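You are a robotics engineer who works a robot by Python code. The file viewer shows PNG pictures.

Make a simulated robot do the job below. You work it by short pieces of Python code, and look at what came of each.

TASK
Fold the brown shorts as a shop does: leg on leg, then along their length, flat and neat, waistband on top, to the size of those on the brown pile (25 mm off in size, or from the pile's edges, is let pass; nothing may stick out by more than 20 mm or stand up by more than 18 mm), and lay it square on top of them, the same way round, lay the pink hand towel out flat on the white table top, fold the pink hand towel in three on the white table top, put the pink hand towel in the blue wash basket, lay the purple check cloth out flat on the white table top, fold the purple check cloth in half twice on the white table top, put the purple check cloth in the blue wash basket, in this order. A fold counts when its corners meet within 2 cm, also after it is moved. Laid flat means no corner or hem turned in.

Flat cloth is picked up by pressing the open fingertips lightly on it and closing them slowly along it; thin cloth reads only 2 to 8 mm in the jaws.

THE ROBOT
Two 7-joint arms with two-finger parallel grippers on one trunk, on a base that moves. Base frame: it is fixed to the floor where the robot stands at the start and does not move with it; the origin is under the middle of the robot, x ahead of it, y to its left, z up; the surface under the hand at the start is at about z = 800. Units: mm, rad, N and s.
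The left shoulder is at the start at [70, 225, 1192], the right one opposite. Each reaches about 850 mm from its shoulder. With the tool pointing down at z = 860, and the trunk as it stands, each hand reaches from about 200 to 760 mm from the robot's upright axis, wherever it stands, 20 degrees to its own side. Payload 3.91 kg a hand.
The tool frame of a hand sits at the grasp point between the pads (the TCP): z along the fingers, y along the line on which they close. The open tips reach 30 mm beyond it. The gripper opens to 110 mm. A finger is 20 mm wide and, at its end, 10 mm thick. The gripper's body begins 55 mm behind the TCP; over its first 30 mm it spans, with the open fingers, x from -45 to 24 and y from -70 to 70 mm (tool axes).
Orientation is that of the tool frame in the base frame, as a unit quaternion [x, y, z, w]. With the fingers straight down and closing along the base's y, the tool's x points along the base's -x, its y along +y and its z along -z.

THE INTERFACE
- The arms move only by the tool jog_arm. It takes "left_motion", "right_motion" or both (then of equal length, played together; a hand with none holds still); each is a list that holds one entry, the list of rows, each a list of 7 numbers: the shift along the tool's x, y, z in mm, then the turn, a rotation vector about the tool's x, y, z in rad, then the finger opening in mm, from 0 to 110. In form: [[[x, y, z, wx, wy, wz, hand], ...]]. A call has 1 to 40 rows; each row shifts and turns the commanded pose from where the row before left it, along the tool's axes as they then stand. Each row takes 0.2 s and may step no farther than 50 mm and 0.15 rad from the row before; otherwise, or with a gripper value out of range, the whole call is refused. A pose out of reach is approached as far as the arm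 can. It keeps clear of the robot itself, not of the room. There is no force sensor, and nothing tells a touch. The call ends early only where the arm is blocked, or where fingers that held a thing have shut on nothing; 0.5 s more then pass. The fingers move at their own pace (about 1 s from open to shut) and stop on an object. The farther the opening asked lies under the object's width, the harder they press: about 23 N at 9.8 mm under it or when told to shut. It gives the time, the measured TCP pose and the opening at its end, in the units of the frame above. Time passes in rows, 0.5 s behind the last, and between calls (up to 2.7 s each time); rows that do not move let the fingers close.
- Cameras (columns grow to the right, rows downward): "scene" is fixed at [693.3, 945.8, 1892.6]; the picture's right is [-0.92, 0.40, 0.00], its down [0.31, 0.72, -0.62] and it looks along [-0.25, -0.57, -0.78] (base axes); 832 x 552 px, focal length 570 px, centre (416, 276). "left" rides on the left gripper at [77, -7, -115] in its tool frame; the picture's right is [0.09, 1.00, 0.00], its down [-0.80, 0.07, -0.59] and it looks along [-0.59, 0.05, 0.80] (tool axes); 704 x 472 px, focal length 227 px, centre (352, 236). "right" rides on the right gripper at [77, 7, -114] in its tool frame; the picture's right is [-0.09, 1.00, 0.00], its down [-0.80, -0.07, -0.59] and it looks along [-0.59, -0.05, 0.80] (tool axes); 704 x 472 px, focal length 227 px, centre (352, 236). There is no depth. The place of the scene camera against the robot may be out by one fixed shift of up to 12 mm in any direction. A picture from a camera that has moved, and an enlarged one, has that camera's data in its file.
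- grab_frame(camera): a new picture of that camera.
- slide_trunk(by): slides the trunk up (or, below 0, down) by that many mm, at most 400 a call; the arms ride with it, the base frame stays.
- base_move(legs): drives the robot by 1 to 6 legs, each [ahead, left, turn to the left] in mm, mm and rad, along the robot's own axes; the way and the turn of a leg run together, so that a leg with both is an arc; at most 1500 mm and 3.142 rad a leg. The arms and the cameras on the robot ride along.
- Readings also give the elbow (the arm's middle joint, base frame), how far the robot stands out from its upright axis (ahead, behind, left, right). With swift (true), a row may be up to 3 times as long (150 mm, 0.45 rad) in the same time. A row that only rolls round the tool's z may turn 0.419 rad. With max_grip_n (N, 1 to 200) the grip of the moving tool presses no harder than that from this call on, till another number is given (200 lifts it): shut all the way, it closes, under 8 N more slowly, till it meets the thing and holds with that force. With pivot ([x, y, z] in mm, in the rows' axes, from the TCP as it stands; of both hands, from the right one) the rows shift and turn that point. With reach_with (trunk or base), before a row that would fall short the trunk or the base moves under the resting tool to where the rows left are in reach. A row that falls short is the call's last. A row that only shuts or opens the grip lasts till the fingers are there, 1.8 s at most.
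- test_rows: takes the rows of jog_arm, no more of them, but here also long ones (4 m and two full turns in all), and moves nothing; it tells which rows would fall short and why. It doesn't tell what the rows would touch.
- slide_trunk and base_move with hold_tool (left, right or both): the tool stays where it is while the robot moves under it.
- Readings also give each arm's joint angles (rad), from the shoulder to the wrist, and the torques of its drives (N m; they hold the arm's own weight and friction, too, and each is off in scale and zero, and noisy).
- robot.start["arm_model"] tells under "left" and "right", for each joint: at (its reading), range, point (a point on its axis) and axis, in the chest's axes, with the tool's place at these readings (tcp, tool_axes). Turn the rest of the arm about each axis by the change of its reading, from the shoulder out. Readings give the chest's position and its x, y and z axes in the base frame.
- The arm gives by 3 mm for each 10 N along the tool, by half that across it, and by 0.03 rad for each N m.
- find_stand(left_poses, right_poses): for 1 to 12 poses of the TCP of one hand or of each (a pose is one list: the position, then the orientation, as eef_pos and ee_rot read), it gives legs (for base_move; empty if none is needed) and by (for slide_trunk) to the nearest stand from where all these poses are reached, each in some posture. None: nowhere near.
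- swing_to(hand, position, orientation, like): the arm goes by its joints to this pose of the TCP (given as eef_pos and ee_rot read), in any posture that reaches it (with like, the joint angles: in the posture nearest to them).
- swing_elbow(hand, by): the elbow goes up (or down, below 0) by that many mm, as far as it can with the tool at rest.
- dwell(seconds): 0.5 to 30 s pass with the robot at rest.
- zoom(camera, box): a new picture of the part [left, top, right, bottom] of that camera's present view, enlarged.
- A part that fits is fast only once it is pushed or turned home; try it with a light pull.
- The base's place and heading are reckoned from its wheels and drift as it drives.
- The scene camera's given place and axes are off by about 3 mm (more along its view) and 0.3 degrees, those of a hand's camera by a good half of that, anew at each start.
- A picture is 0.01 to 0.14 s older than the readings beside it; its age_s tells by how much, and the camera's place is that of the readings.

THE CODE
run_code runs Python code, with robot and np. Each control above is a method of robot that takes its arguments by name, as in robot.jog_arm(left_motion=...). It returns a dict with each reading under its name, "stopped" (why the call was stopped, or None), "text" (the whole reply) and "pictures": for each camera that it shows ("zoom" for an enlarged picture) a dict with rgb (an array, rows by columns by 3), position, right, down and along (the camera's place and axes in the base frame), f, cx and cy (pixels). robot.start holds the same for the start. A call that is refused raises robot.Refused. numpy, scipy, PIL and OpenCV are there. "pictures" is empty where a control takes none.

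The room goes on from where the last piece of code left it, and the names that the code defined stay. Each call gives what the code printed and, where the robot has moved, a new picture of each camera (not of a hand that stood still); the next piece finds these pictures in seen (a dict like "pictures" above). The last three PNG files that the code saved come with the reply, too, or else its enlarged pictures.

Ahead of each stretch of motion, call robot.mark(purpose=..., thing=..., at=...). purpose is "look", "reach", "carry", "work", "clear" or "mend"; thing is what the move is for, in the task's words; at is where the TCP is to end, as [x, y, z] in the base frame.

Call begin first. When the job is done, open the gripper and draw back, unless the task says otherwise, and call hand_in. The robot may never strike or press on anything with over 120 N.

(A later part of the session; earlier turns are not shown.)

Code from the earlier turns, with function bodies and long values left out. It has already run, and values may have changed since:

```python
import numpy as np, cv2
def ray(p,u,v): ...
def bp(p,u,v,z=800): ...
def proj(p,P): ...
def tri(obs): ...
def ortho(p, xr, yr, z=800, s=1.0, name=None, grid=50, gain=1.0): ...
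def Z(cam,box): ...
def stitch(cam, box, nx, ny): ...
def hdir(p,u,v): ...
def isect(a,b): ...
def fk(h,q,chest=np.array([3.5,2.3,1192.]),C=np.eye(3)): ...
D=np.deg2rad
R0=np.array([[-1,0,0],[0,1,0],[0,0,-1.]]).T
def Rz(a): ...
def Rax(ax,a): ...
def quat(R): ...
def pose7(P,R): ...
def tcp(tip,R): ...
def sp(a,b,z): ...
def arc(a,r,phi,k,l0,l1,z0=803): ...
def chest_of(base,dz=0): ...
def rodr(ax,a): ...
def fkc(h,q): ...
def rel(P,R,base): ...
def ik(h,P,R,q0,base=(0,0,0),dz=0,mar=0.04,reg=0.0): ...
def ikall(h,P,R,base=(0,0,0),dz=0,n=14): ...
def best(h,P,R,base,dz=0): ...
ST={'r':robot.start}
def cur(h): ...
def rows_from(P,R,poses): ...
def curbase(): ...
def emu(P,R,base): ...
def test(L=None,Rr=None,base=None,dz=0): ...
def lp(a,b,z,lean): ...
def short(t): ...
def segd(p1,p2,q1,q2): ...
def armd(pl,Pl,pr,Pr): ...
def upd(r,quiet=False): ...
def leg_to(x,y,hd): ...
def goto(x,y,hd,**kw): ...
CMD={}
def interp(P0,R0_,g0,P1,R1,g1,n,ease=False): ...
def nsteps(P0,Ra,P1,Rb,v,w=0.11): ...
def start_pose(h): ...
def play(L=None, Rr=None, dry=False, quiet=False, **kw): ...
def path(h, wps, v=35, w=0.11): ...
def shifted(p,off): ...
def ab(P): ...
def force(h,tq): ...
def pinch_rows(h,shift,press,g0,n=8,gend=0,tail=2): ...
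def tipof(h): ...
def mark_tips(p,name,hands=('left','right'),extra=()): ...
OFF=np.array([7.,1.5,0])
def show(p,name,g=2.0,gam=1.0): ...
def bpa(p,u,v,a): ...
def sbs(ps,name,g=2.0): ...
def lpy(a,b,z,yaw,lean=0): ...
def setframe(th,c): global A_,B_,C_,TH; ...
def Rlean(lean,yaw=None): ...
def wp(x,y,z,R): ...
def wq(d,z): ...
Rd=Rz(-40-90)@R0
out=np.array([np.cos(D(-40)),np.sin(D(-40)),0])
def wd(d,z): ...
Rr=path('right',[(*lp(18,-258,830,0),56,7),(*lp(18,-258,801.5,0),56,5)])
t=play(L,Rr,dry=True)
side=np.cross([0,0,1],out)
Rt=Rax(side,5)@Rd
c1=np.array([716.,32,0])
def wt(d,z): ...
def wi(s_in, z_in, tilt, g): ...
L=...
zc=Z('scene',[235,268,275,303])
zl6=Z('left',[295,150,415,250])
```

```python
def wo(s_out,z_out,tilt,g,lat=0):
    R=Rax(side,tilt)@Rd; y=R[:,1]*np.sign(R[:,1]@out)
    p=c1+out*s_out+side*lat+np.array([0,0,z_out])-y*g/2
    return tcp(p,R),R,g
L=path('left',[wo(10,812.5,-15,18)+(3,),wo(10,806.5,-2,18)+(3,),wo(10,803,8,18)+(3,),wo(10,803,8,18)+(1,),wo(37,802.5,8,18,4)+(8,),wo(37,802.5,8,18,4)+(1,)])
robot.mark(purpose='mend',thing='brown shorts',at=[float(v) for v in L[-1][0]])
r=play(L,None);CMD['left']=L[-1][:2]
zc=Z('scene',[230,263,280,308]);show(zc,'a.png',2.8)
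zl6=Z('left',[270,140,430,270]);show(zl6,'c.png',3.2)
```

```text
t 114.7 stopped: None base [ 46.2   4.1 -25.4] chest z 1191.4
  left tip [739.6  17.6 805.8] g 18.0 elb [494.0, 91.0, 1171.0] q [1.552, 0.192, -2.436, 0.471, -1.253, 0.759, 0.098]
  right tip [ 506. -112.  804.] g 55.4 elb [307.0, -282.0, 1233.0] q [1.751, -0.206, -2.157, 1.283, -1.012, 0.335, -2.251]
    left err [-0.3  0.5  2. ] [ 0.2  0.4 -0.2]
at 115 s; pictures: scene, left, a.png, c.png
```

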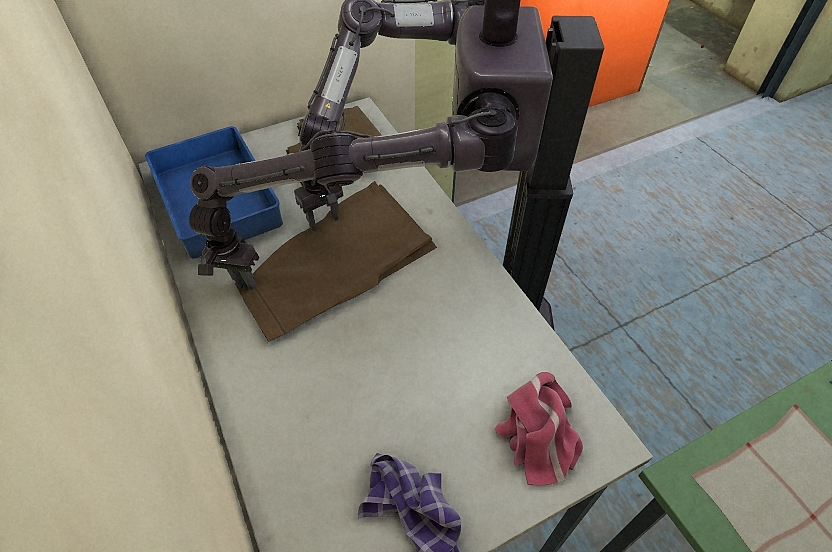

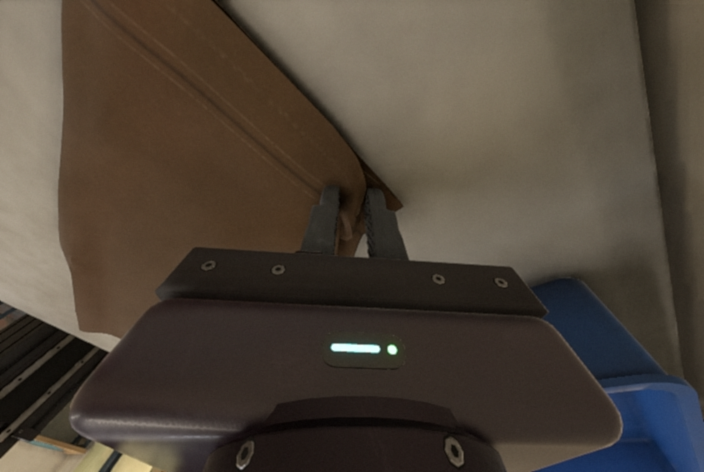

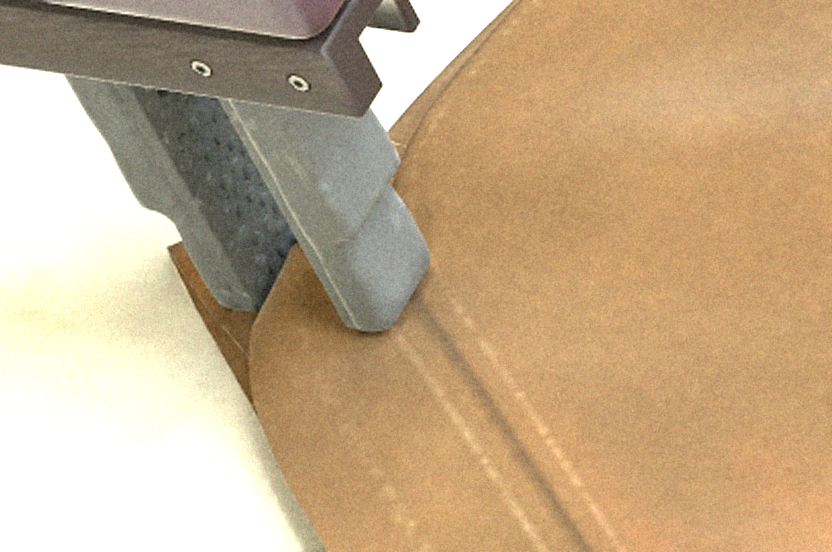

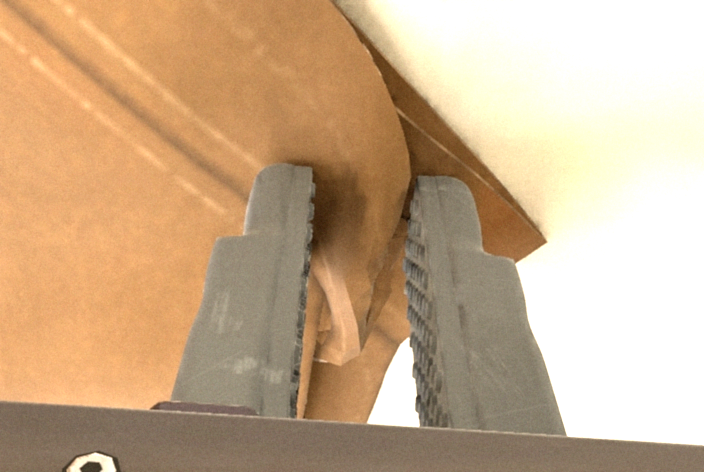

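```python
L=path('left',[wo(37,802.3,3.5,44,4)+(8,),wo(37,802.3,3.5,44,4)+(1,)])
robot.mark(purpose='mend',thing='brown shorts',at=[float(v) for v in L[-1][0]])
r=play(L,None);CMD['left']=L[-1][:2]
zc=Z('scene',[230,263,280,308]);show(zc,'a.png',2.8)
zl6=Z('left',[270,140,430,270]);show(zl6,'c.png',3.2)
```

```text
t 116.7 stopped: None base [ 46.2   4.1 -25.4] chest z 1191.3
  left tip [729.5  25.4 805.4] g 43.9 elb [507.0, 166.0, 1198.0] q [1.637, 0.457, -2.182, 0.876, -1.199, 0.421, 0.209]
  right tip [ 506.  -111.9  804. ] g 55.4 elb [307.0, -282.0, 1233.0] q [1.752, -0.204, -2.155, 1.285, -1.012, 0.335, -2.25]
    left err [-0.6  0.1  1.7] [-0.1  0.1 -0. ]
at 117 s; pictures: scene, left, a.png, c.png
```

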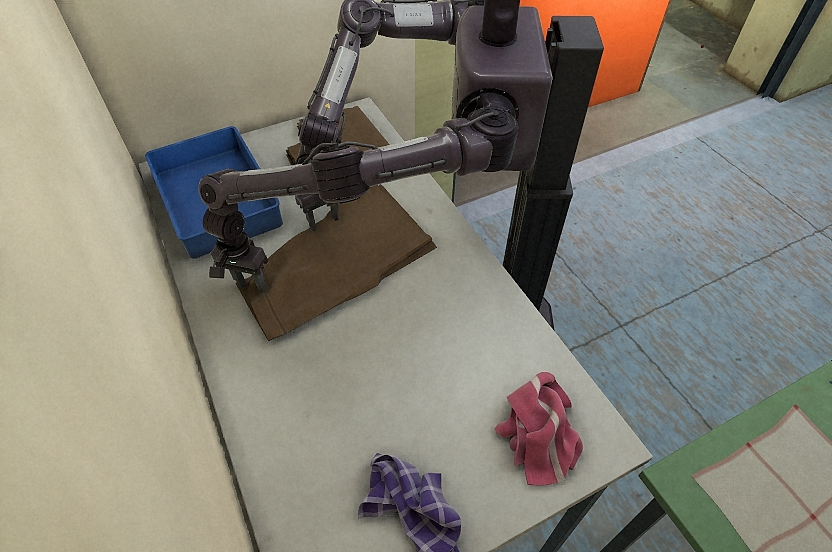

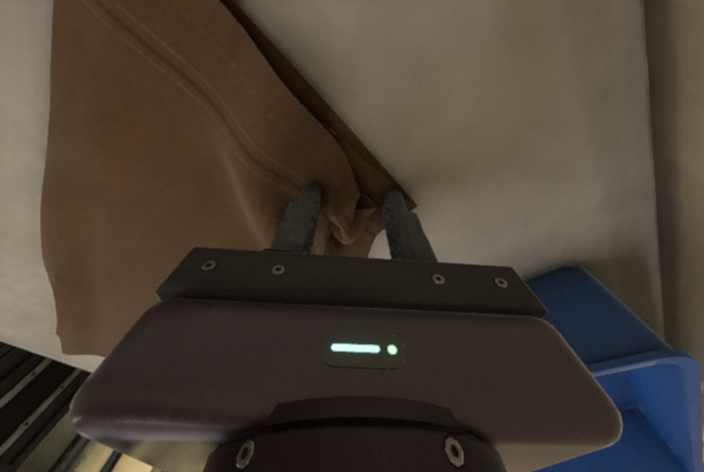

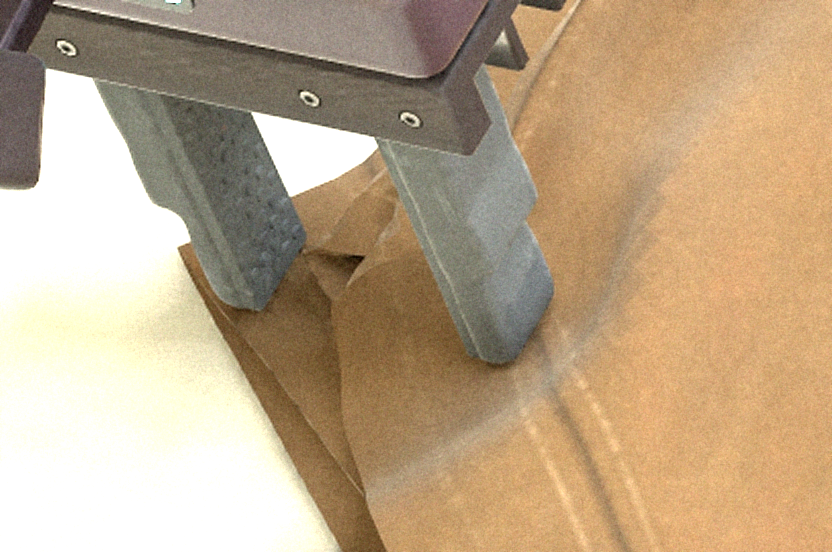

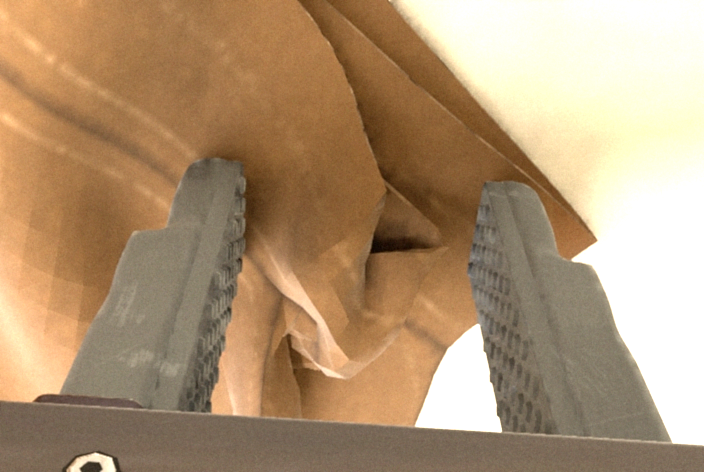

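```python
def wi(s_in,z_in,tilt,g,lat=0):
    R=Rax(side,tilt)@Rd; y=R[:,1]*np.sign(R[:,1]@out)
    p=c1+out*s_in+side*lat+np.array([0,0,z_in])+y*g/2
    return tcp(p,R),R,g
L=path('left',[wi(-7,806.5,-12,44,4)+(3,),wi(-7,806.5,-14,24,2)+(4,),wi(-7,806.5,-14,24,2)+(1,),wo(17,805,0,24,2)+(3,),wo(17,802,6,24,2)+(2,),wo(17,802,6,24,2)+(1,),wo(37,802,4,48,2)+(7,),wo(37,802,4,48,2)+(1,)])
robot.mark(purpose='mend',thing='brown shorts',at=[float(v) for v in L[-1][0]])
r=play(L,None);CMD['left']=L[-1][:2]
zc=Z('scene',[230,263,280,308]);show(zc,'a.png',2.8)
zl6=Z('left',[270,140,430,270]);show(zl6,'c.png',3.2)
```

```text
t 121.5 stopped: None base [ 46.2   4.1 -25.4] chest z 1191.4
  left tip [726.4  26.3 806. ] g 47.5 elb [507.0, 164.0, 1195.0] q [1.623, 0.452, -2.154, 0.855, -1.236, 0.405, 0.187]
  right tip [ 505.9 -112.   804. ] g 55.4 elb [307.0, -282.0, 1233.0] q [1.751, -0.206, -2.157, 1.283, -1.012, 0.335, -2.251]
    left err [-0.8  1.1  2.3] [ 0.1  0.2 -0. ]
at 122 s; pictures: scene, left, a.png, c.png
```

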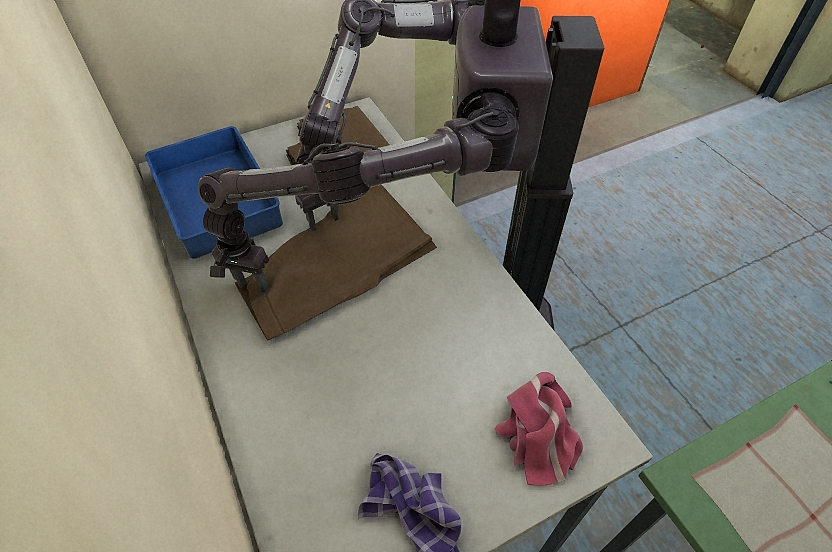

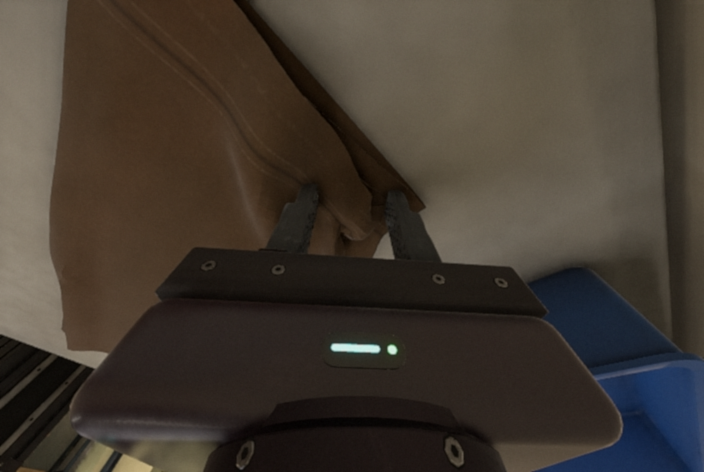

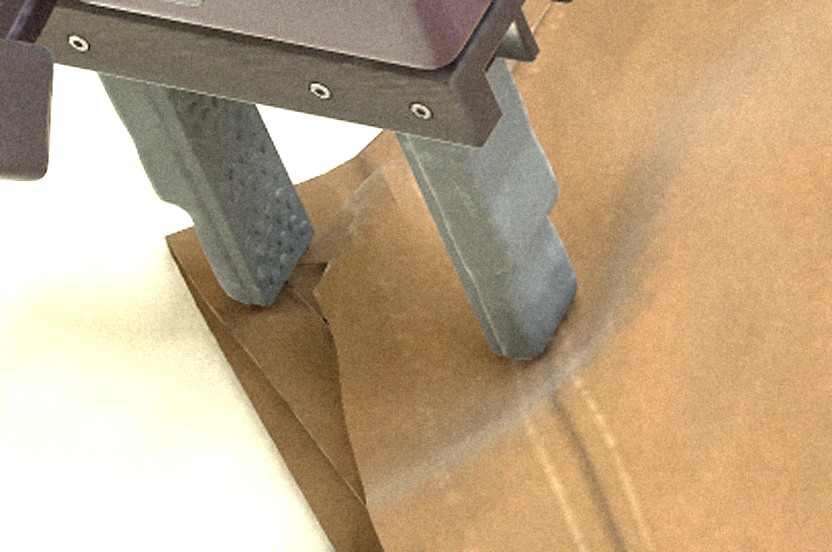

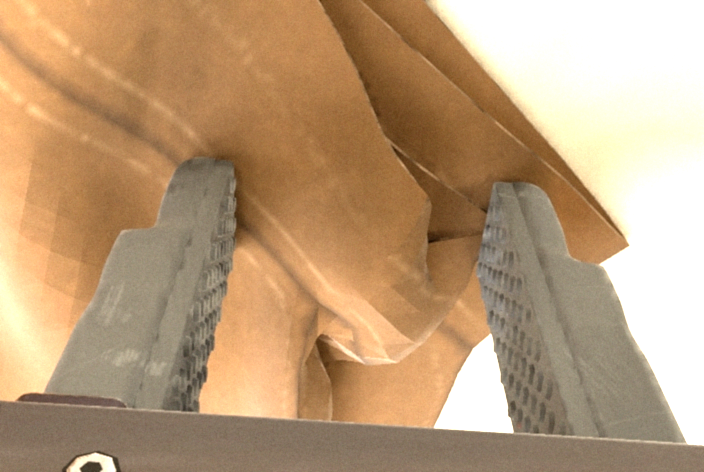

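```python
L=path('left',[wo(43,802,4,60,2)+(4,),wo(43,802,4,60,2)+(1,),wo(43,802.8,12,60,2)+(2,),wo(54,802.8,12,60,9)+(5,),wo(54,802.8,12,60,9)+(1,)])
t=play(L,None,dry=True);print(t)
if t.startswith('every'):
    robot.mark(purpose='mend',thing='brown shorts',at=[float(v) for v in L[-1][0]])
    r=play(L,None);CMD['left']=L[-1][:2]
    zc=Z('scene',[225,258,285,313]);show(zc,'a.png',2.8)
    zl6=Z('left',[270,140,440,270]);show(zl6,'c.png',3.2)
```

```text
left hand would fall short: row 10, 12 (row 10: joint 3 at its end ; short by 5.0 mm and 0.0 rad; another posture of the arm reaches the last pose)
at 122 s; pictures: scene
```

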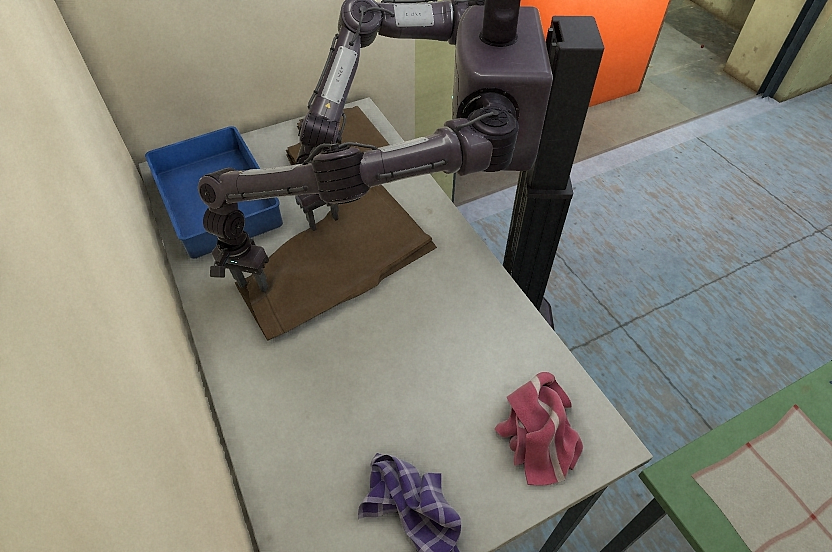

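```python
L=path('left',[wo(43,802,4,60,2)+(4,),wo(43,802,4,60,2)+(1,),wo(43,802.5,8,60,2)+(2,),wo(53,802.5,7.5,60,9)+(5,),wo(53,802.5,7.5,60,9)+(1,)])
t=play(L,None,dry=True);print(t)
if t.startswith('every'):
    robot.mark(purpose='mend',thing='brown shorts',at=[float(v) for v in L[-1][0]])
    r=play(L,None);CMD['left']=L[-1][:2]
    zc=Z('scene',[225,258,285,313]);show(zc,'a.png',2.8)
    zl6=Z('left',[270,140,440,270]);show(zl6,'c.png',3.2)
```

```text
every row is in reach
t 124.4 stopped: None base [ 46.2   4.1 -25.4] chest z 1191.4
  left tip [740.6  24.3 807.3] g 59.0 elb [499.0, 107.0, 1174.0] q [1.557, 0.253, -2.304, 0.51, -1.297, 0.632, 0.051]
  right tip [ 506. -112.  804.] g 55.4 elb [307.0, -282.0, 1233.0] q [1.752, -0.206, -2.155, 1.285, -1.012, 0.335, -2.25]
    left err [1.1 0.4 0.8] [-0.1  0.1 -0.2]
at 124 s; pictures: scene, left, a.png, c.png
```

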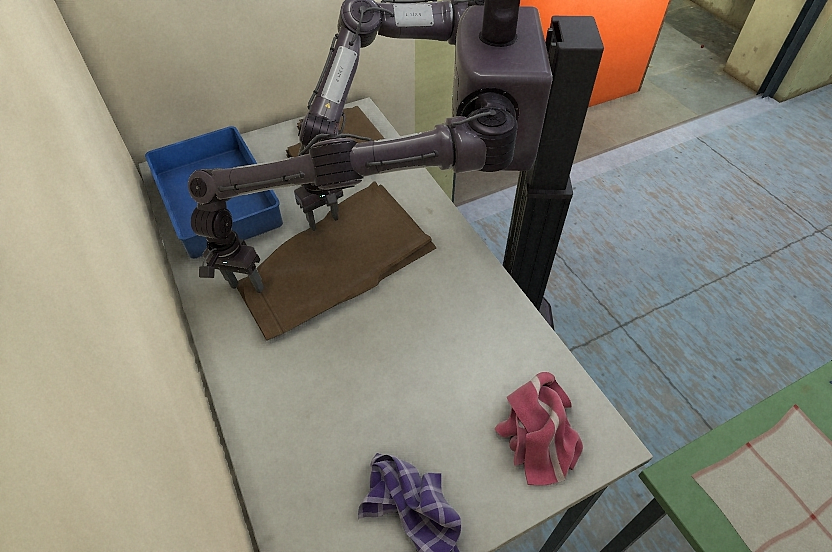

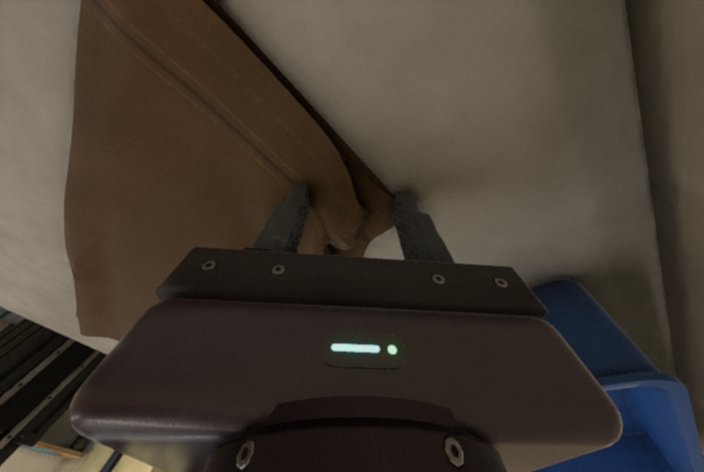

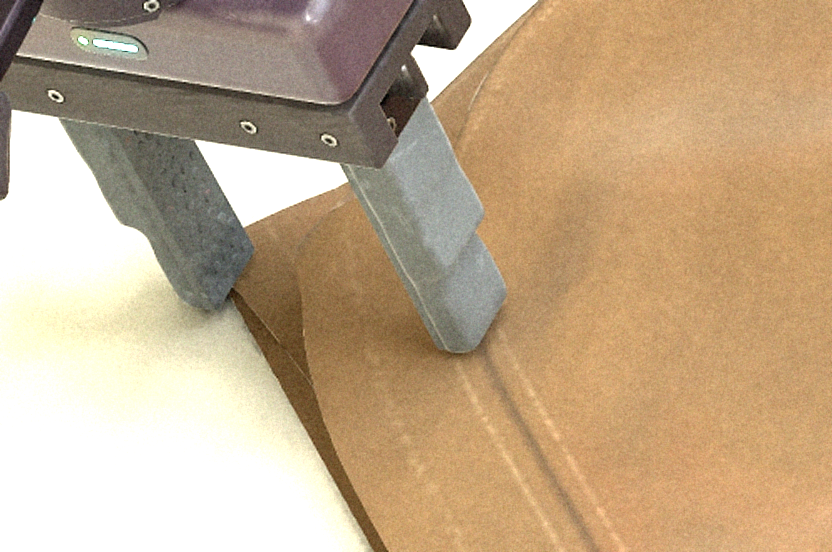

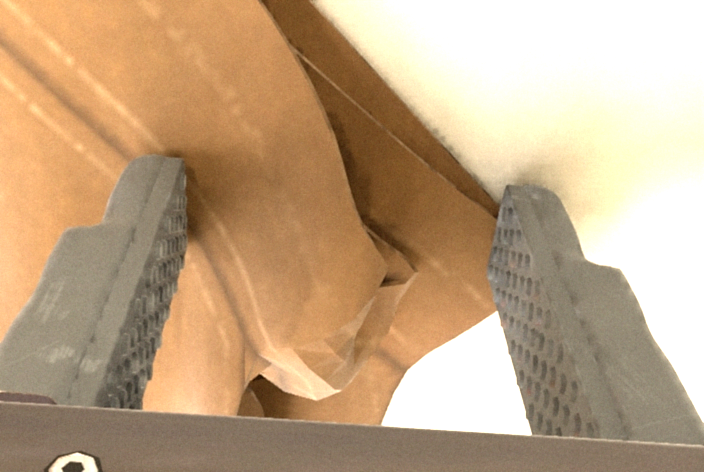

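```python
L=path('left',[wo(50,835,5,60,9)+(3,),(*lp(150,-130,880,0),60,5),(*lp(20,-45,870,0),60,5)])
Rr=path('right',[(*lp(18,-258,801.5,0),56,3),(*lp(18,-258,850,0),60,5),(*lp(18,-258,850,0),60,5)])
t=play(L,Rr,dry=True);print(t)
if t.startswith('every'):
    robot.mark(purpose='reach',thing='brown shorts',at=[float(v) for v in L[-1][0]])
    r=play(L,Rr);CMD['left']=L[-1][:2];CMD['right']=Rr[-1][:2]
    zc=Z('scene',[230,263,280,308]);show(zc,'a.png',2.8)
    zz=Z('scene',[220,160,480,360])
    ortho(shifted(zz,OFF),(200,800),(-260,260),z=808,s=1.7,name='o1.png',gain=1.7)
```

```text
every row is in reach
Traceback (most recent call last):
  File "code71", line 7, in <module>
    r=play(L,Rr);CMD['left']=L[-1][:2];CMD['right']=Rr[-1][:2]
  File "code17", line 21, in play
    r=robot.jog_arm(**args,**kw);upd(r,quiet)
Refused: row 4 steps farther than a row can; nothing moved
at 124 s; pictures: scene
```

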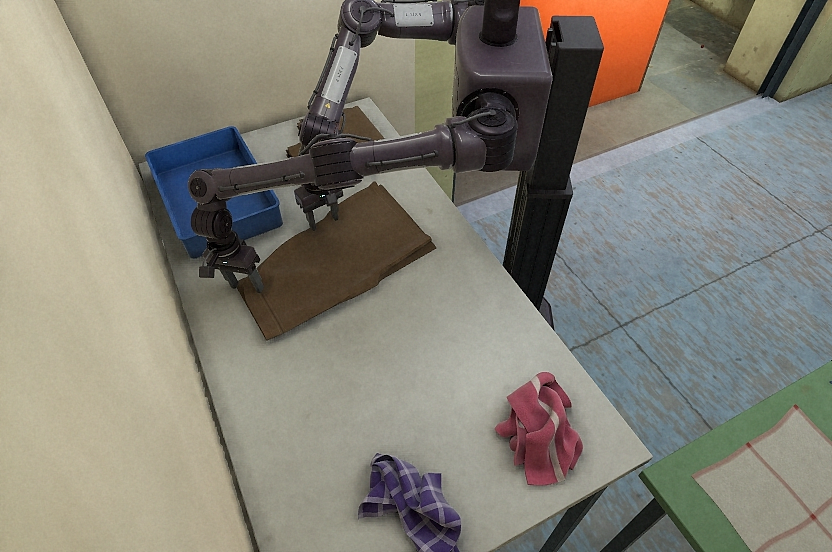

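```python
L=path('left',[wo(50,835,5,60,9)+(3,),(*lpy(235,-150,872,-35),60,4)])
t=play(L,None,dry=True);print(t)
if t.startswith('every'):
    robot.mark(purpose='clear',thing='brown shorts',at=[float(v) for v in L[-1][0]])
    r=play(L,None);CMD['left']=L[-1][:2]
    zc=Z('scene',[230,263,280,308]);show(zc,'a.png',2.8)
    zl6=Z('left',[330,140,470,260]);show(zl6,'c.png',2.6)
    zz=Z('scene',[220,160,480,360])
    ortho(shifted(zz,OFF),(200,800),(-260,260),z=808,s=1.7,name='o1.png',gain=1.7)
```

```text
every row is in reach
t 126.4 stopped: None base [ 46.2   4.1 -25.4] chest z 1191.6
  left tip [694.5  38.2 872.4] g 59.4 elb [497.0, 243.0, 1238.0] q [1.805, 0.712, -2.058, 1.299, -1.293, 0.257, 0.606]
  right tip [ 506.1 -112.   804. ] g 55.4 elb [307.0, -282.0, 1233.0] q [1.752, -0.204, -2.155, 1.286, -1.012, 0.335, -2.251]
    left err [-0.8  1.2  0.4] [-0.1  0.2 -0.3]
at 126 s; pictures: scene, left, a.png, c.png, o1.png
```

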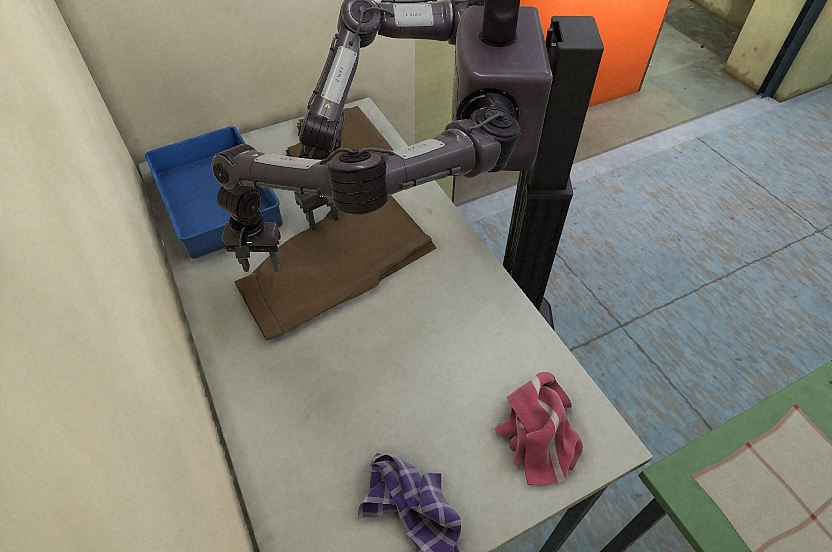

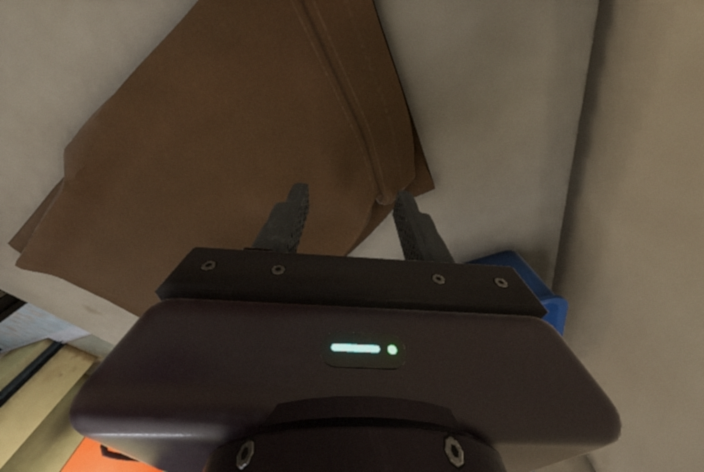

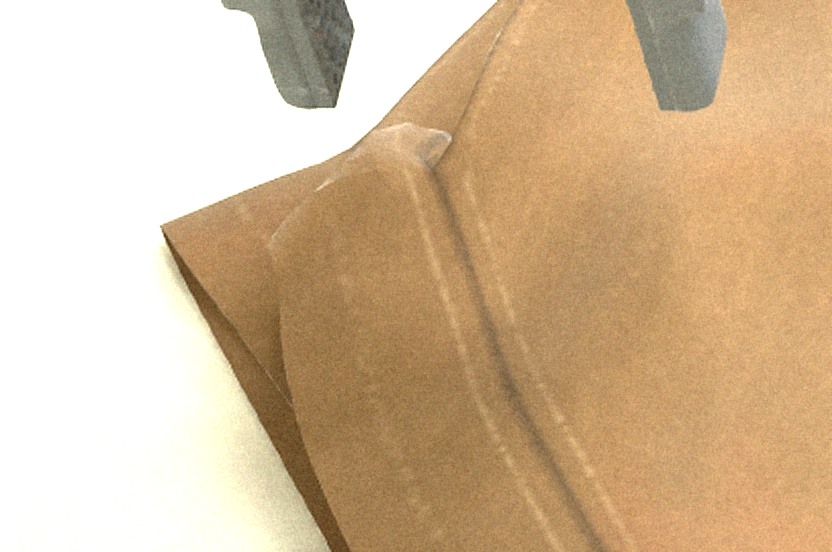

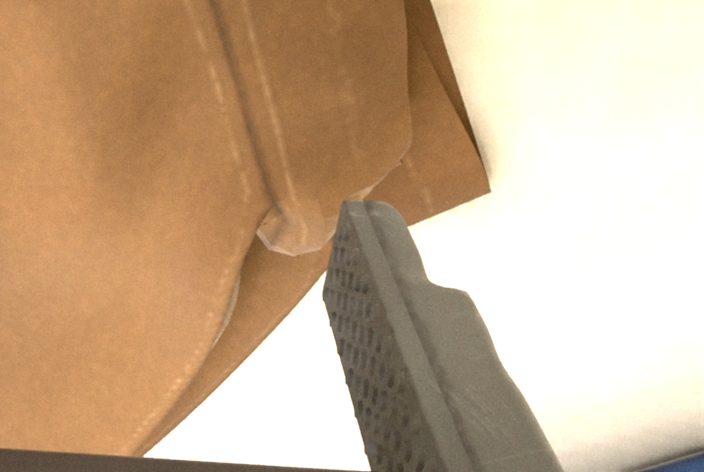

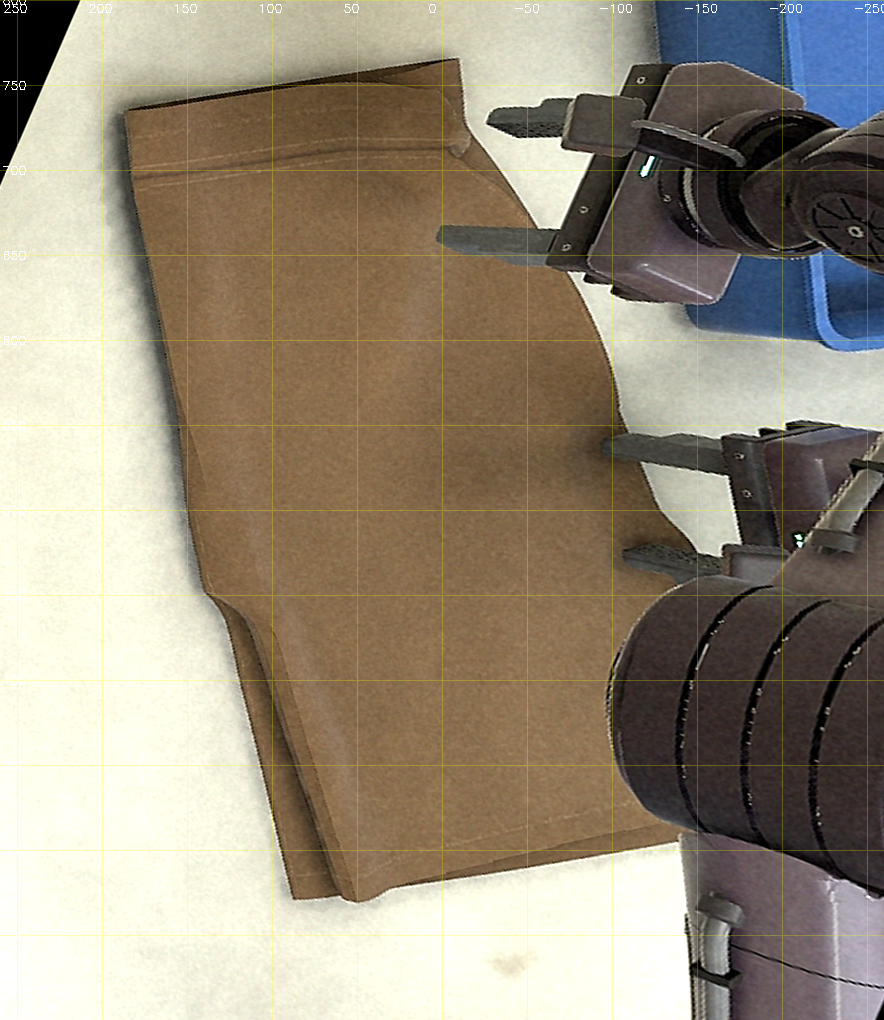

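```python
zo=shifted(zc,OFF)
for n,s_,l_ in [('lower corner',(162,227),(491,192)),('flap',(405,125),(295,254)),('flap2',(451,135),(257,233)),('corner',(272,243),(410,148)),('band',(432,168),(272,205))]:
    print(n,tri([(zo,*s_),(zl6,*l_)]))
zo=shifted(zz,OFF)
fr=robot.grab_frame(camera='right')['pictures']['right']
ortho(fr,(250,620),(-260,0),z=806,s=2.2,name='o1.png',gain=1.7)
ze=Z('scene',[235,275,305,350]);show(ze,'a.png',2.6)
```

```text
lower corner (array([764.76,  -3.69, 813.  ]), [np.float64(0.4), np.float64(0.4)])
flap (array([714.91,   5.97, 831.63]), [np.float64(0.2), np.float64(0.2)])
flap2 (array([707.72,  16.86, 836.99]), [np.float64(0.3), np.float64(0.3)])
corner (array([745.42,  21.37, 827.72]), [np.float64(0.2), np.float64(0.2)])
band (array([712.82,  21.33, 834.63]), [np.float64(0.1), np.float64(0.1)])
at 126 s; pictures: o1.png, a.png
```

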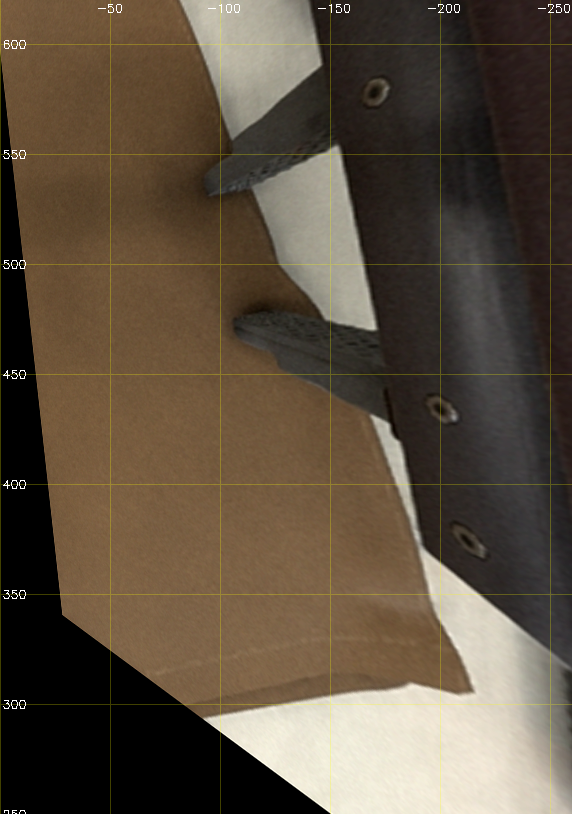

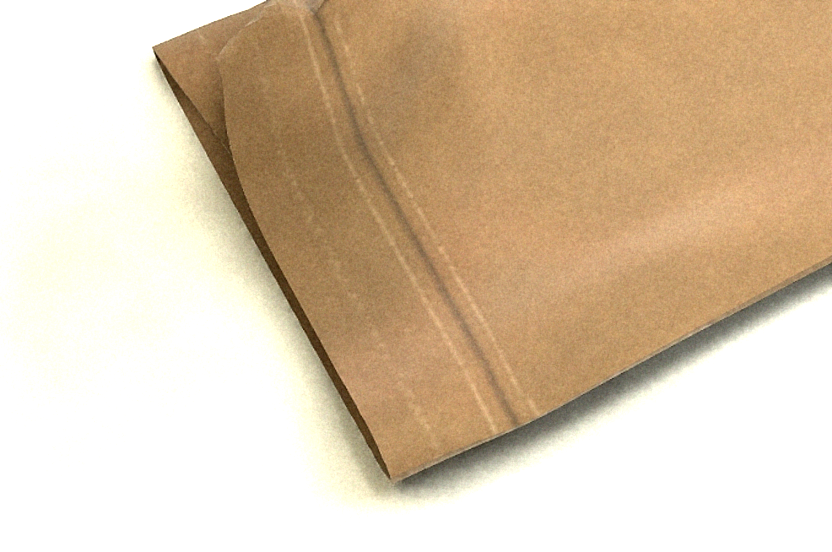

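```python
Rq=CMD['left'][1]
L=path('left',[(*wp(707,21,845,Rq),0,5),(*wp(707,21,828,Rq),0,2),(*wp(713,20,808,Rq),0,4),(*wp(715,20,801.5,Rq),0,2),(*wp(715,20,801.5,Rq),0,3),(*wp(713,22,835,Rq),0,2),(*lpy(235,-150,872,-35),60,3)])
t=play(L,None,dry=True);print(t)
if t.startswith('every'):
    robot.mark(purpose='mend',thing='brown shorts',at=[float(v) for v in L[-6][0]])
    r=play(L,None);CMD['left']=L[-1][:2]
    zc=Z('scene',[230,263,280,308]);show(zc,'a.png',2.8)
    zl6=Z('left',[330,140,470,260]);show(zl6,'c.png',2.6)
```

```text
every row is in reach
t 131.0 stopped: None base [ 46.2   4.1 -25.4] chest z 1191.7
  left tip [694.9  38.7 872.2] g 60.1 elb [497.0, 244.0, 1237.0] q [1.801, 0.717, -2.053, 1.302, -1.292, 0.251, 0.604]
  right tip [ 506.1 -112.   803.9] g 55.4 elb [307.0, -282.0, 1233.0] q [1.751, -0.204, -2.157, 1.285, -1.012, 0.335, -2.251]
    left err [-0.5  1.7  0.2] [-0.3 -0.  -0.4]
at 131 s; pictures: scene, a.png, c.png
```

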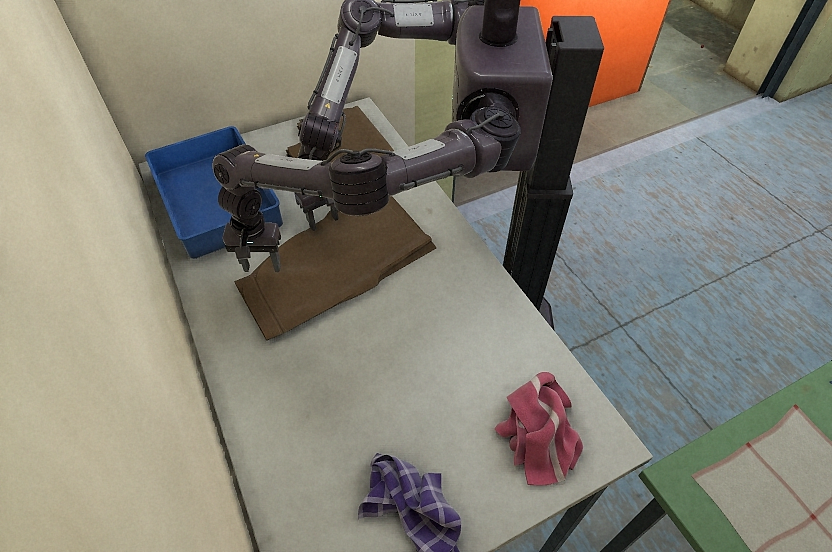

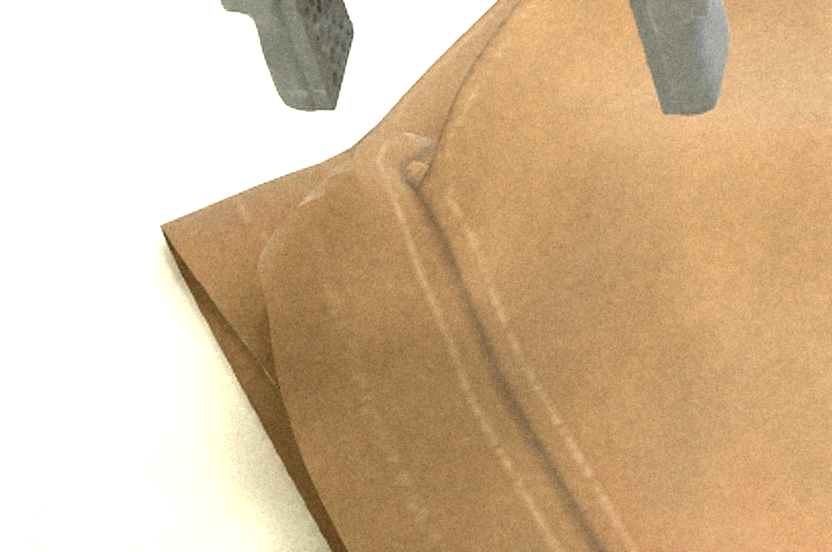

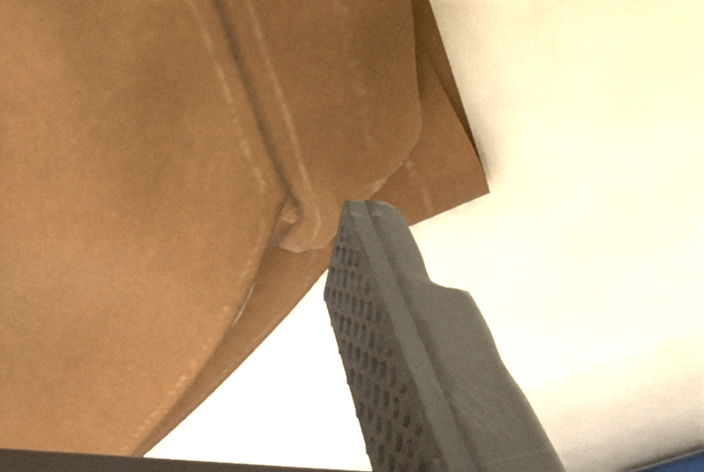

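```python
setframe(7.3,(452.4,147.6))
THP=4.5;AP=np.array([np.cos(D(THP)),np.sin(D(THP)),0]);BP=np.array([-AP[1],AP[0],0]);CP0=np.array([226.,-268,0])
def pp(a,b,z): return CP0+OFF+a*AP+b*BP+np.array([0,0,z])
def Rp(beta): return Rax(BP,-beta)@Rz(THP-90)@R0
print(Rp(45)[:,2])
def pq(a,b,z,beta): R=Rp(beta);return tcp(pp(a,b,z),R),R
cb=curbase()
def seq(h,B):
    b0,b1=(-38,-21) if h=='left' else (-264,-247)
    return [lp(20,b0,805,0)+(0,cb),lp(20,b0,1090,0)+(0,cb),pq(295,b1,1090,30)+(0,cb),pq(295,b1,1090,30)+(0,B),pq(160,b1,965,42)+(0,B),pq(28,b1,848,50)+(0,B),pq(-10,b1,870,50)+(20,B)]
for B in [(-150,-180,-25),(-200,-180,-25),(-200,-130,-30),(-150,-130,-30),(-200,-230,-15),(-100,-130,-35)]:
    print(B,short(test(seq('left',B),seq('right',B))))
```

```text
[ 0.7   0.06 -0.71]
(-150, -180, -25) left hand would fall short: row 2, 3, 6, 7 (row 2: joint 1, 5 at its end ; short by 20.0 mm and 0.0 rad; the last pose is in reach with the trunk moved by 100.0 mm)
(-200, -180, -25) left hand would fall short: row 2, 3, 7 (row 2: joint 1, 5 at its end ; short by 20.0 mm and 0.0 rad; the last pose is in reach with the trunk moved by 50.0 mm)
right hand would fall short: row 4 (row 4: joint 3 at its end ; short by 42.0 mm and 0.0 rad; another posture of the arm reaches the last pose)
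(-200, -130, -30) left hand would fall short: row 2, 3, 7 (row 2: joint 1, 5 at its end ; short by 20.0 mm and 0.0 rad; the last pose is in reach with the trunk moved by 50.0 mm)
right hand would fall short: row 4, 5 (row 4: joint 3 at its end ; short by 78.0 mm and 0.017 rad; another posture of the arm reaches the last pose)
(-150, -130, -30) left hand would fall short: row 2, 3, 6, 7 (row 2: joint 1, 5 at its end ; short by 20.0 mm and 0.0 rad; the last pose is in reach with the trunk moved by 100.0 mm)
right hand would fall short: row 4 (row 4: joint 3 at its end ; short by 10.0 mm and 0.0 rad; another posture of the arm reaches the last pose)
(-200, -230, -15) left hand would fall short: row 2, 3, 7 (row 2: joint 1, 5 at its end ; short by 20.0 mm and 0.0 rad; the last pose is in reach with the trunk moved by 50.0 mm)
(-100, -130, -35) left hand would fall short: row 2, 3, 6, 7 (row 2: joint 1, 5 at its end ; short by 20.0 mm and 0.0 rad; the last pose is in reach with the trunk moved by 150.0 mm)
right hand would fall short: row 7 (row 7: joint 3, 7 at its end ; short by 33.0 mm and 0.0 rad; another posture of the arm reaches the last pose)
at 131 s; pictures: scene
```

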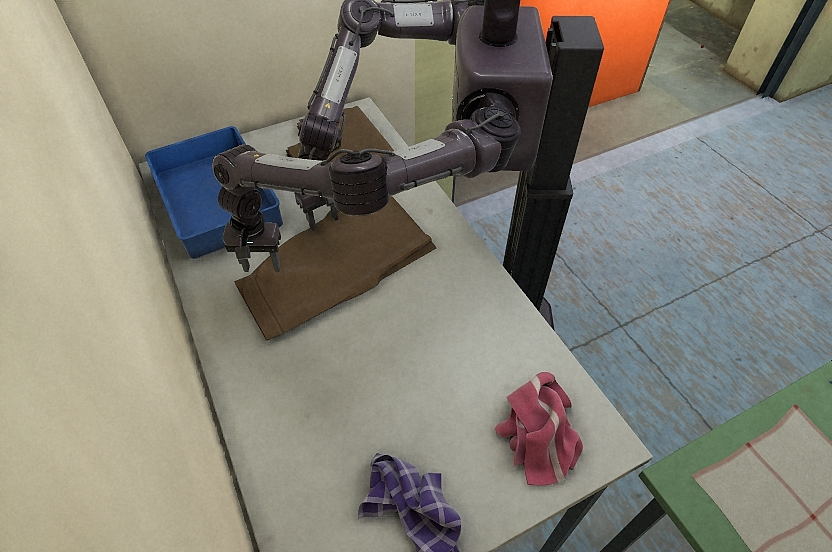

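```python
def seq(h,B,dz):
    b0,b1=(-38,-21) if h=='left' else (-264,-247)
    d=np.array([0,0,dz])
    s=[lp(20,b0,1090,0)+(0,cb),pq(295,b1,1090,30)+(0,cb),pq(295,b1,1090,30)+(0,B),pq(160,b1,965,42)+(0,B),pq(28,b1,848,50)+(0,B),pq(-10,b1,870,50)+(20,B)]
    return [lp(20,b0,805,0)+(0,cb)]+[(x[0]-d,)+x[1:] for x in s]
def wall_gap(pts,P):
    ch=[pts[1],pts[3],pts[4],pts[5],P];m=1e9
    for i in range(4):
        for t in np.linspace(0,1,12):
            p=ch[i]+(ch[i+1]-ch[i])*t;xx=max(p[0],20);yw=-635+0.06*(xx-20)
            m=min(m,np.hypot(xx-p[0],p[1]-yw) if p[1]>yw else (xx-p[0]))
    return m
for B,dz in [((-170,-210,-18),100),((-170,-180,-20),100),((-150,-180,-20),140),((-200,-200,-15),100),((-180,-150,-20),100)]:
    print(B,dz,short(test(seq('left',B,dz),seq('right',B,dz))))
    q=ST['r']['right_joint angles'];prev=None;o=[]
    for s in seq('right',B,dz)[1:]:
        q,e,pts=ik('right',s[0]+np.array([0,0,dz]),s[1],q,s[3],dz,reg=0.02);o.append((round(e),pts[3].round().tolist(),round(wall_gap(pts,s[0]))))
    print('   ',o)
```

```text
(-170, -210, -18) 100 left hand would fall short: row 6, 7 (row 6: the arm would meet the robot's body; short by 3.0 mm and 0.0 rad; another posture of the arm reaches the last pose)
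right hand would fall short: row 7 (row 7: joint 3, 7 at its end ; short by 39.0 mm and 0.0 rad; another posture of the arm reaches the last pose)
    [(0, [271.0, -286.0, 1432.0], 334), (0, [114.0, -492.0, 1397.0], 112), (1, [106.0, -526.0, 1366.0], 104), (1, [30.0, -658.0, 1353.0], 0), (8, [-23.0, -705.0, 1266.0], 0), (33, [-51.0, -720.0, 1282.0], 11)]
(-170, -180, -20) 100 left hand would fall short: row 6, 7 (row 6: the arm would meet the robot's body; short by 8.0 mm and 0.0 rad; another posture of the arm reaches the last pose)
right hand would fall short: row 7 (row 7: joint 3, 7 at its end ; short by 40.0 mm and 0.0 rad; another posture of the arm reaches the last pose)
    [(0, [271.0, -286.0, 1432.0], 334), (0, [114.0, -492.0, 1397.0], 112), (1, [100.0, -493.0, 1358.0], 112), (1, [18.0, -630.0, 1358.0], 6), (9, [-43.0, -682.0, 1270.0], 12), (36, [-73.0, -696.0, 1286.0], 26)]
(-150, -180, -20) 140 left hand would fall short: row 6, 7 (row 6: the arm would meet the robot's body; short by 23.0 mm and 0.017 rad; another posture of the arm reaches the last pose)
right hand would fall short: row 6, 7 (row 6: joint 3, 7 at its end ; short by 13.0 mm and 0.017 rad; another posture of the arm reaches the last pose)
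    [(0, [280.0, -289.0, 1452.0], 330), (0, [121.0, -494.0, 1424.0], 112), (1, [111.0, -524.0, 1392.0], 105), (0, [32.0, -643.0, 1366.0], 0), (25, [-16.0, -674.0, 1284.0], 2), (54, [-41.0, -689.0, 1303.0], 12)]
(-200, -200, -15) 100 left hand would fall short: row 7 (row 7: the arm would meet the robot's body; short by 22.0 mm and 0.0 rad; another posture of the arm reaches the last pose)
right hand would fall short: row 7 (row 7: joint 3, 7 at its end ; short by 22.0 mm and 0.0 rad; another posture of the arm reaches the last pose)
    [(0, [271.0, -286.0, 1432.0], 334), (0, [114.0, -492.0, 1397.0], 112), (2, [97.0, -492.0, 1352.0], 112), (1, [25.0, -631.0, 1365.0], 4), (1, [-37.0, -693.0, 1268.0], 7), (24, [-67.0, -709.0, 1282.0], 21)]
(-180, -150, -20) 100 left hand would fall short: row 6, 7 (row 6: the arm would meet the robot's body; short by 7.0 mm and 0.0 rad; another posture of the arm reaches the last pose)
right hand would fall short: row 7 (row 7: joint 3, 7 at its end ; short by 35.0 mm and 0.017 rad; another posture of the arm reaches the last pose)
    [(0, [271.0, -286.0, 1432.0], 334), (0, [114.0, -492.0, 1397.0], 112), (2, [94.0, -457.0, 1345.0], 112), (1, [12.0, -592.0, 1370.0], 44), (8, [-62.0, -656.0, 1272.0], 32), (36, [-93.0, -670.0, 1289.0], 43)]
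at 131 s; pictures: scene
```

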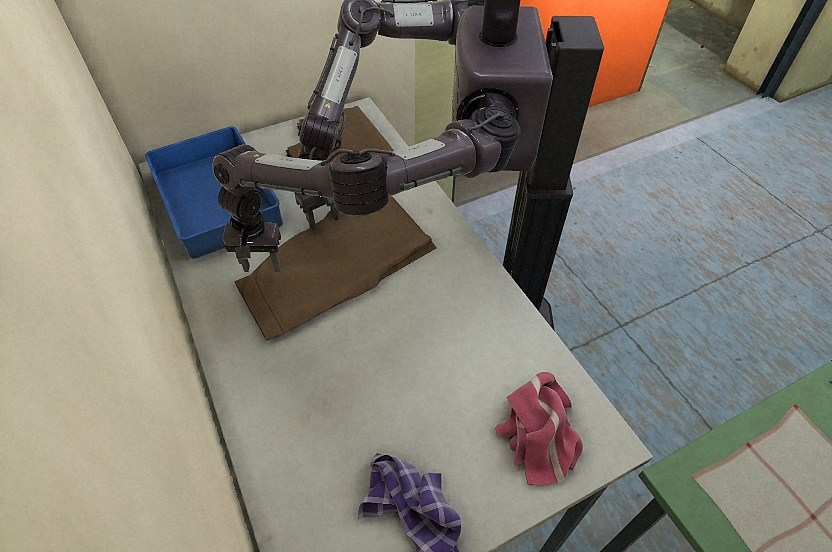

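```python
def seq(h,B,dz,bet=35):
    b0,b1=(-38,-21) if h=='left' else (-264,-247)
    d=np.array([0,0,dz])
    s=[lp(20,b0,1090,0)+(0,cb),pq(295,b1,1090,30)+(0,cb),pq(295,b1,1090,30)+(0,B),pq(160,b1,965,33)+(0,B),pq(25,b1,848,bet)+(0,B),pq(-5,b1,875,bet-5)+(20,B)]
    return [lp(20,b0,805,0)+(0,cb)]+[(x[0]-d,)+x[1:] for x in s]
res=[]
for hd in (-25,-35,-45):
  for bx in (-200,-150,-100):
    for by in (-150,-100,-50,0):
      for dz in (60,):
        B=(bx,by,hd);E=0;G=1e9;mm=1e9
        for h in ('right','left'):
            q=ST['r'][h+'_joint angles'] if h=='right' else [2.0,1.1,-2.1,2.2,-1.3,0.1,1.6]
            for i,s in enumerate(seq(h,B,dz)[1:]):
                q,e,pts=ik(h,s[0]+np.array([0,0,dz]),s[1],q,s[3],dz,reg=0.01)
                if i>=2:
                    E=max(E,e)
                    if h=='right': G=min(G,wall_gap(pts,s[0]))
        res.append((round(E),round(G),B,dz))
print(sorted([r for r in res if r[0]<8],key=lambda r:-r[1]))
```

```text
[(3, 91, (-100, -50, -35), 60), (0, 60, (-100, -100, -35), 60), (1, 56, (-150, -100, -25), 60), (0, 46, (-100, -100, -25), 60), (0, 28, (-100, -150, -35), 60), (0, 25, (-150, -150, -25), 60), (0, 6, (-100, -150, -25), 60)]
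at 131 s; pictures: none, as the robot has not moved
```

```python
for B,dz in [((-100,-50,-35),60),((-100,-50,-35),100),((-100,-40,-38),80),((-80,-40,-38),80),((-80,-20,-42),80),((-120,-60,-32),80)]:
    print(B,dz,short(test(seq('left',B,dz),seq('right',B,dz))))
    q=ST['r']['right_joint angles'];o=[]
    for s in seq('right',B,dz)[1:]:
        q,e,pts=ik('right',s[0]+np.array([0,0,dz]),s[1],q,s[3],dz,reg=0.01);o.append((round(e),round(q[6],2),round(wall_gap(pts,s[0]))))
    print('   ',o)
```

```text
(-100, -50, -35) 60 left hand would fall short: row 3 (row 3: the arm would meet the robot's body; short by 6.0 mm and 0.0 rad; the last pose is in reach with the trunk moved by -50.0 mm)
    [(0, np.float64(-2.29), 341), (0, np.float64(-2.84), 112), (3, np.float64(-2.59), 112), (0, np.float64(-2.54), 109), (0, np.float64(-2.88), 91), (0, np.float64(-2.86), 93)]
(-100, -50, -35) 100 every row is in reach
    [(0, np.float64(-2.25), 334), (0, np.float64(-2.83), 112), (1, np.float64(-2.56), 112), (0, np.float64(-2.55), 109), (0, np.float64(-2.9), 90), (0, np.float64(-2.89), 91)]
(-100, -40, -38) 80 right hand would fall short: row 4 (row 4: joint 3 at its end ; short by 10.0 mm and 0.0 rad; another posture of the arm reaches the last pose)
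    [(0, np.float64(-2.27), 337), (0, np.float64(-2.83), 112), (18, np.float64(-2.6), 114), (0, np.float64(-2.57), 109), (0, np.float64(-2.87), 101), (0, np.float64(-2.86), 102)]
(-80, -40, -38) 80 every row is in reach
    [(0, np.float64(-2.27), 337), (0, np.float64(-2.83), 112), (1, np.float64(-2.54), 112), (0, np.float64(-2.55), 109), (0, np.float64(-2.92), 97), (0, np.float64(-2.91), 98)]
(-80, -20, -42) 80 right hand would fall short: row 4 (row 4: joint 3 at its end ; short by 17.0 mm and 0.017 rad; another posture of the arm reaches the last pose)
    [(0, np.float64(-2.27), 337), (0, np.float64(-2.83), 112), (23, np.float64(-2.61), 114), (0, np.float64(-2.6), 109), (0, np.float64(-2.9), 106), (0, np.float64(-2.9), 106)]
(-120, -60, -32) 80 every row is in reach
    [(0, np.float64(-2.27), 337), (0, np.float64(-2.83), 112), (5, np.float64(-2.59), 113), (0, np.float64(-2.54), 109), (0, np.float64(-2.86), 84), (0, np.float64(-2.85), 86)]
at 131 s; pictures: scene
```

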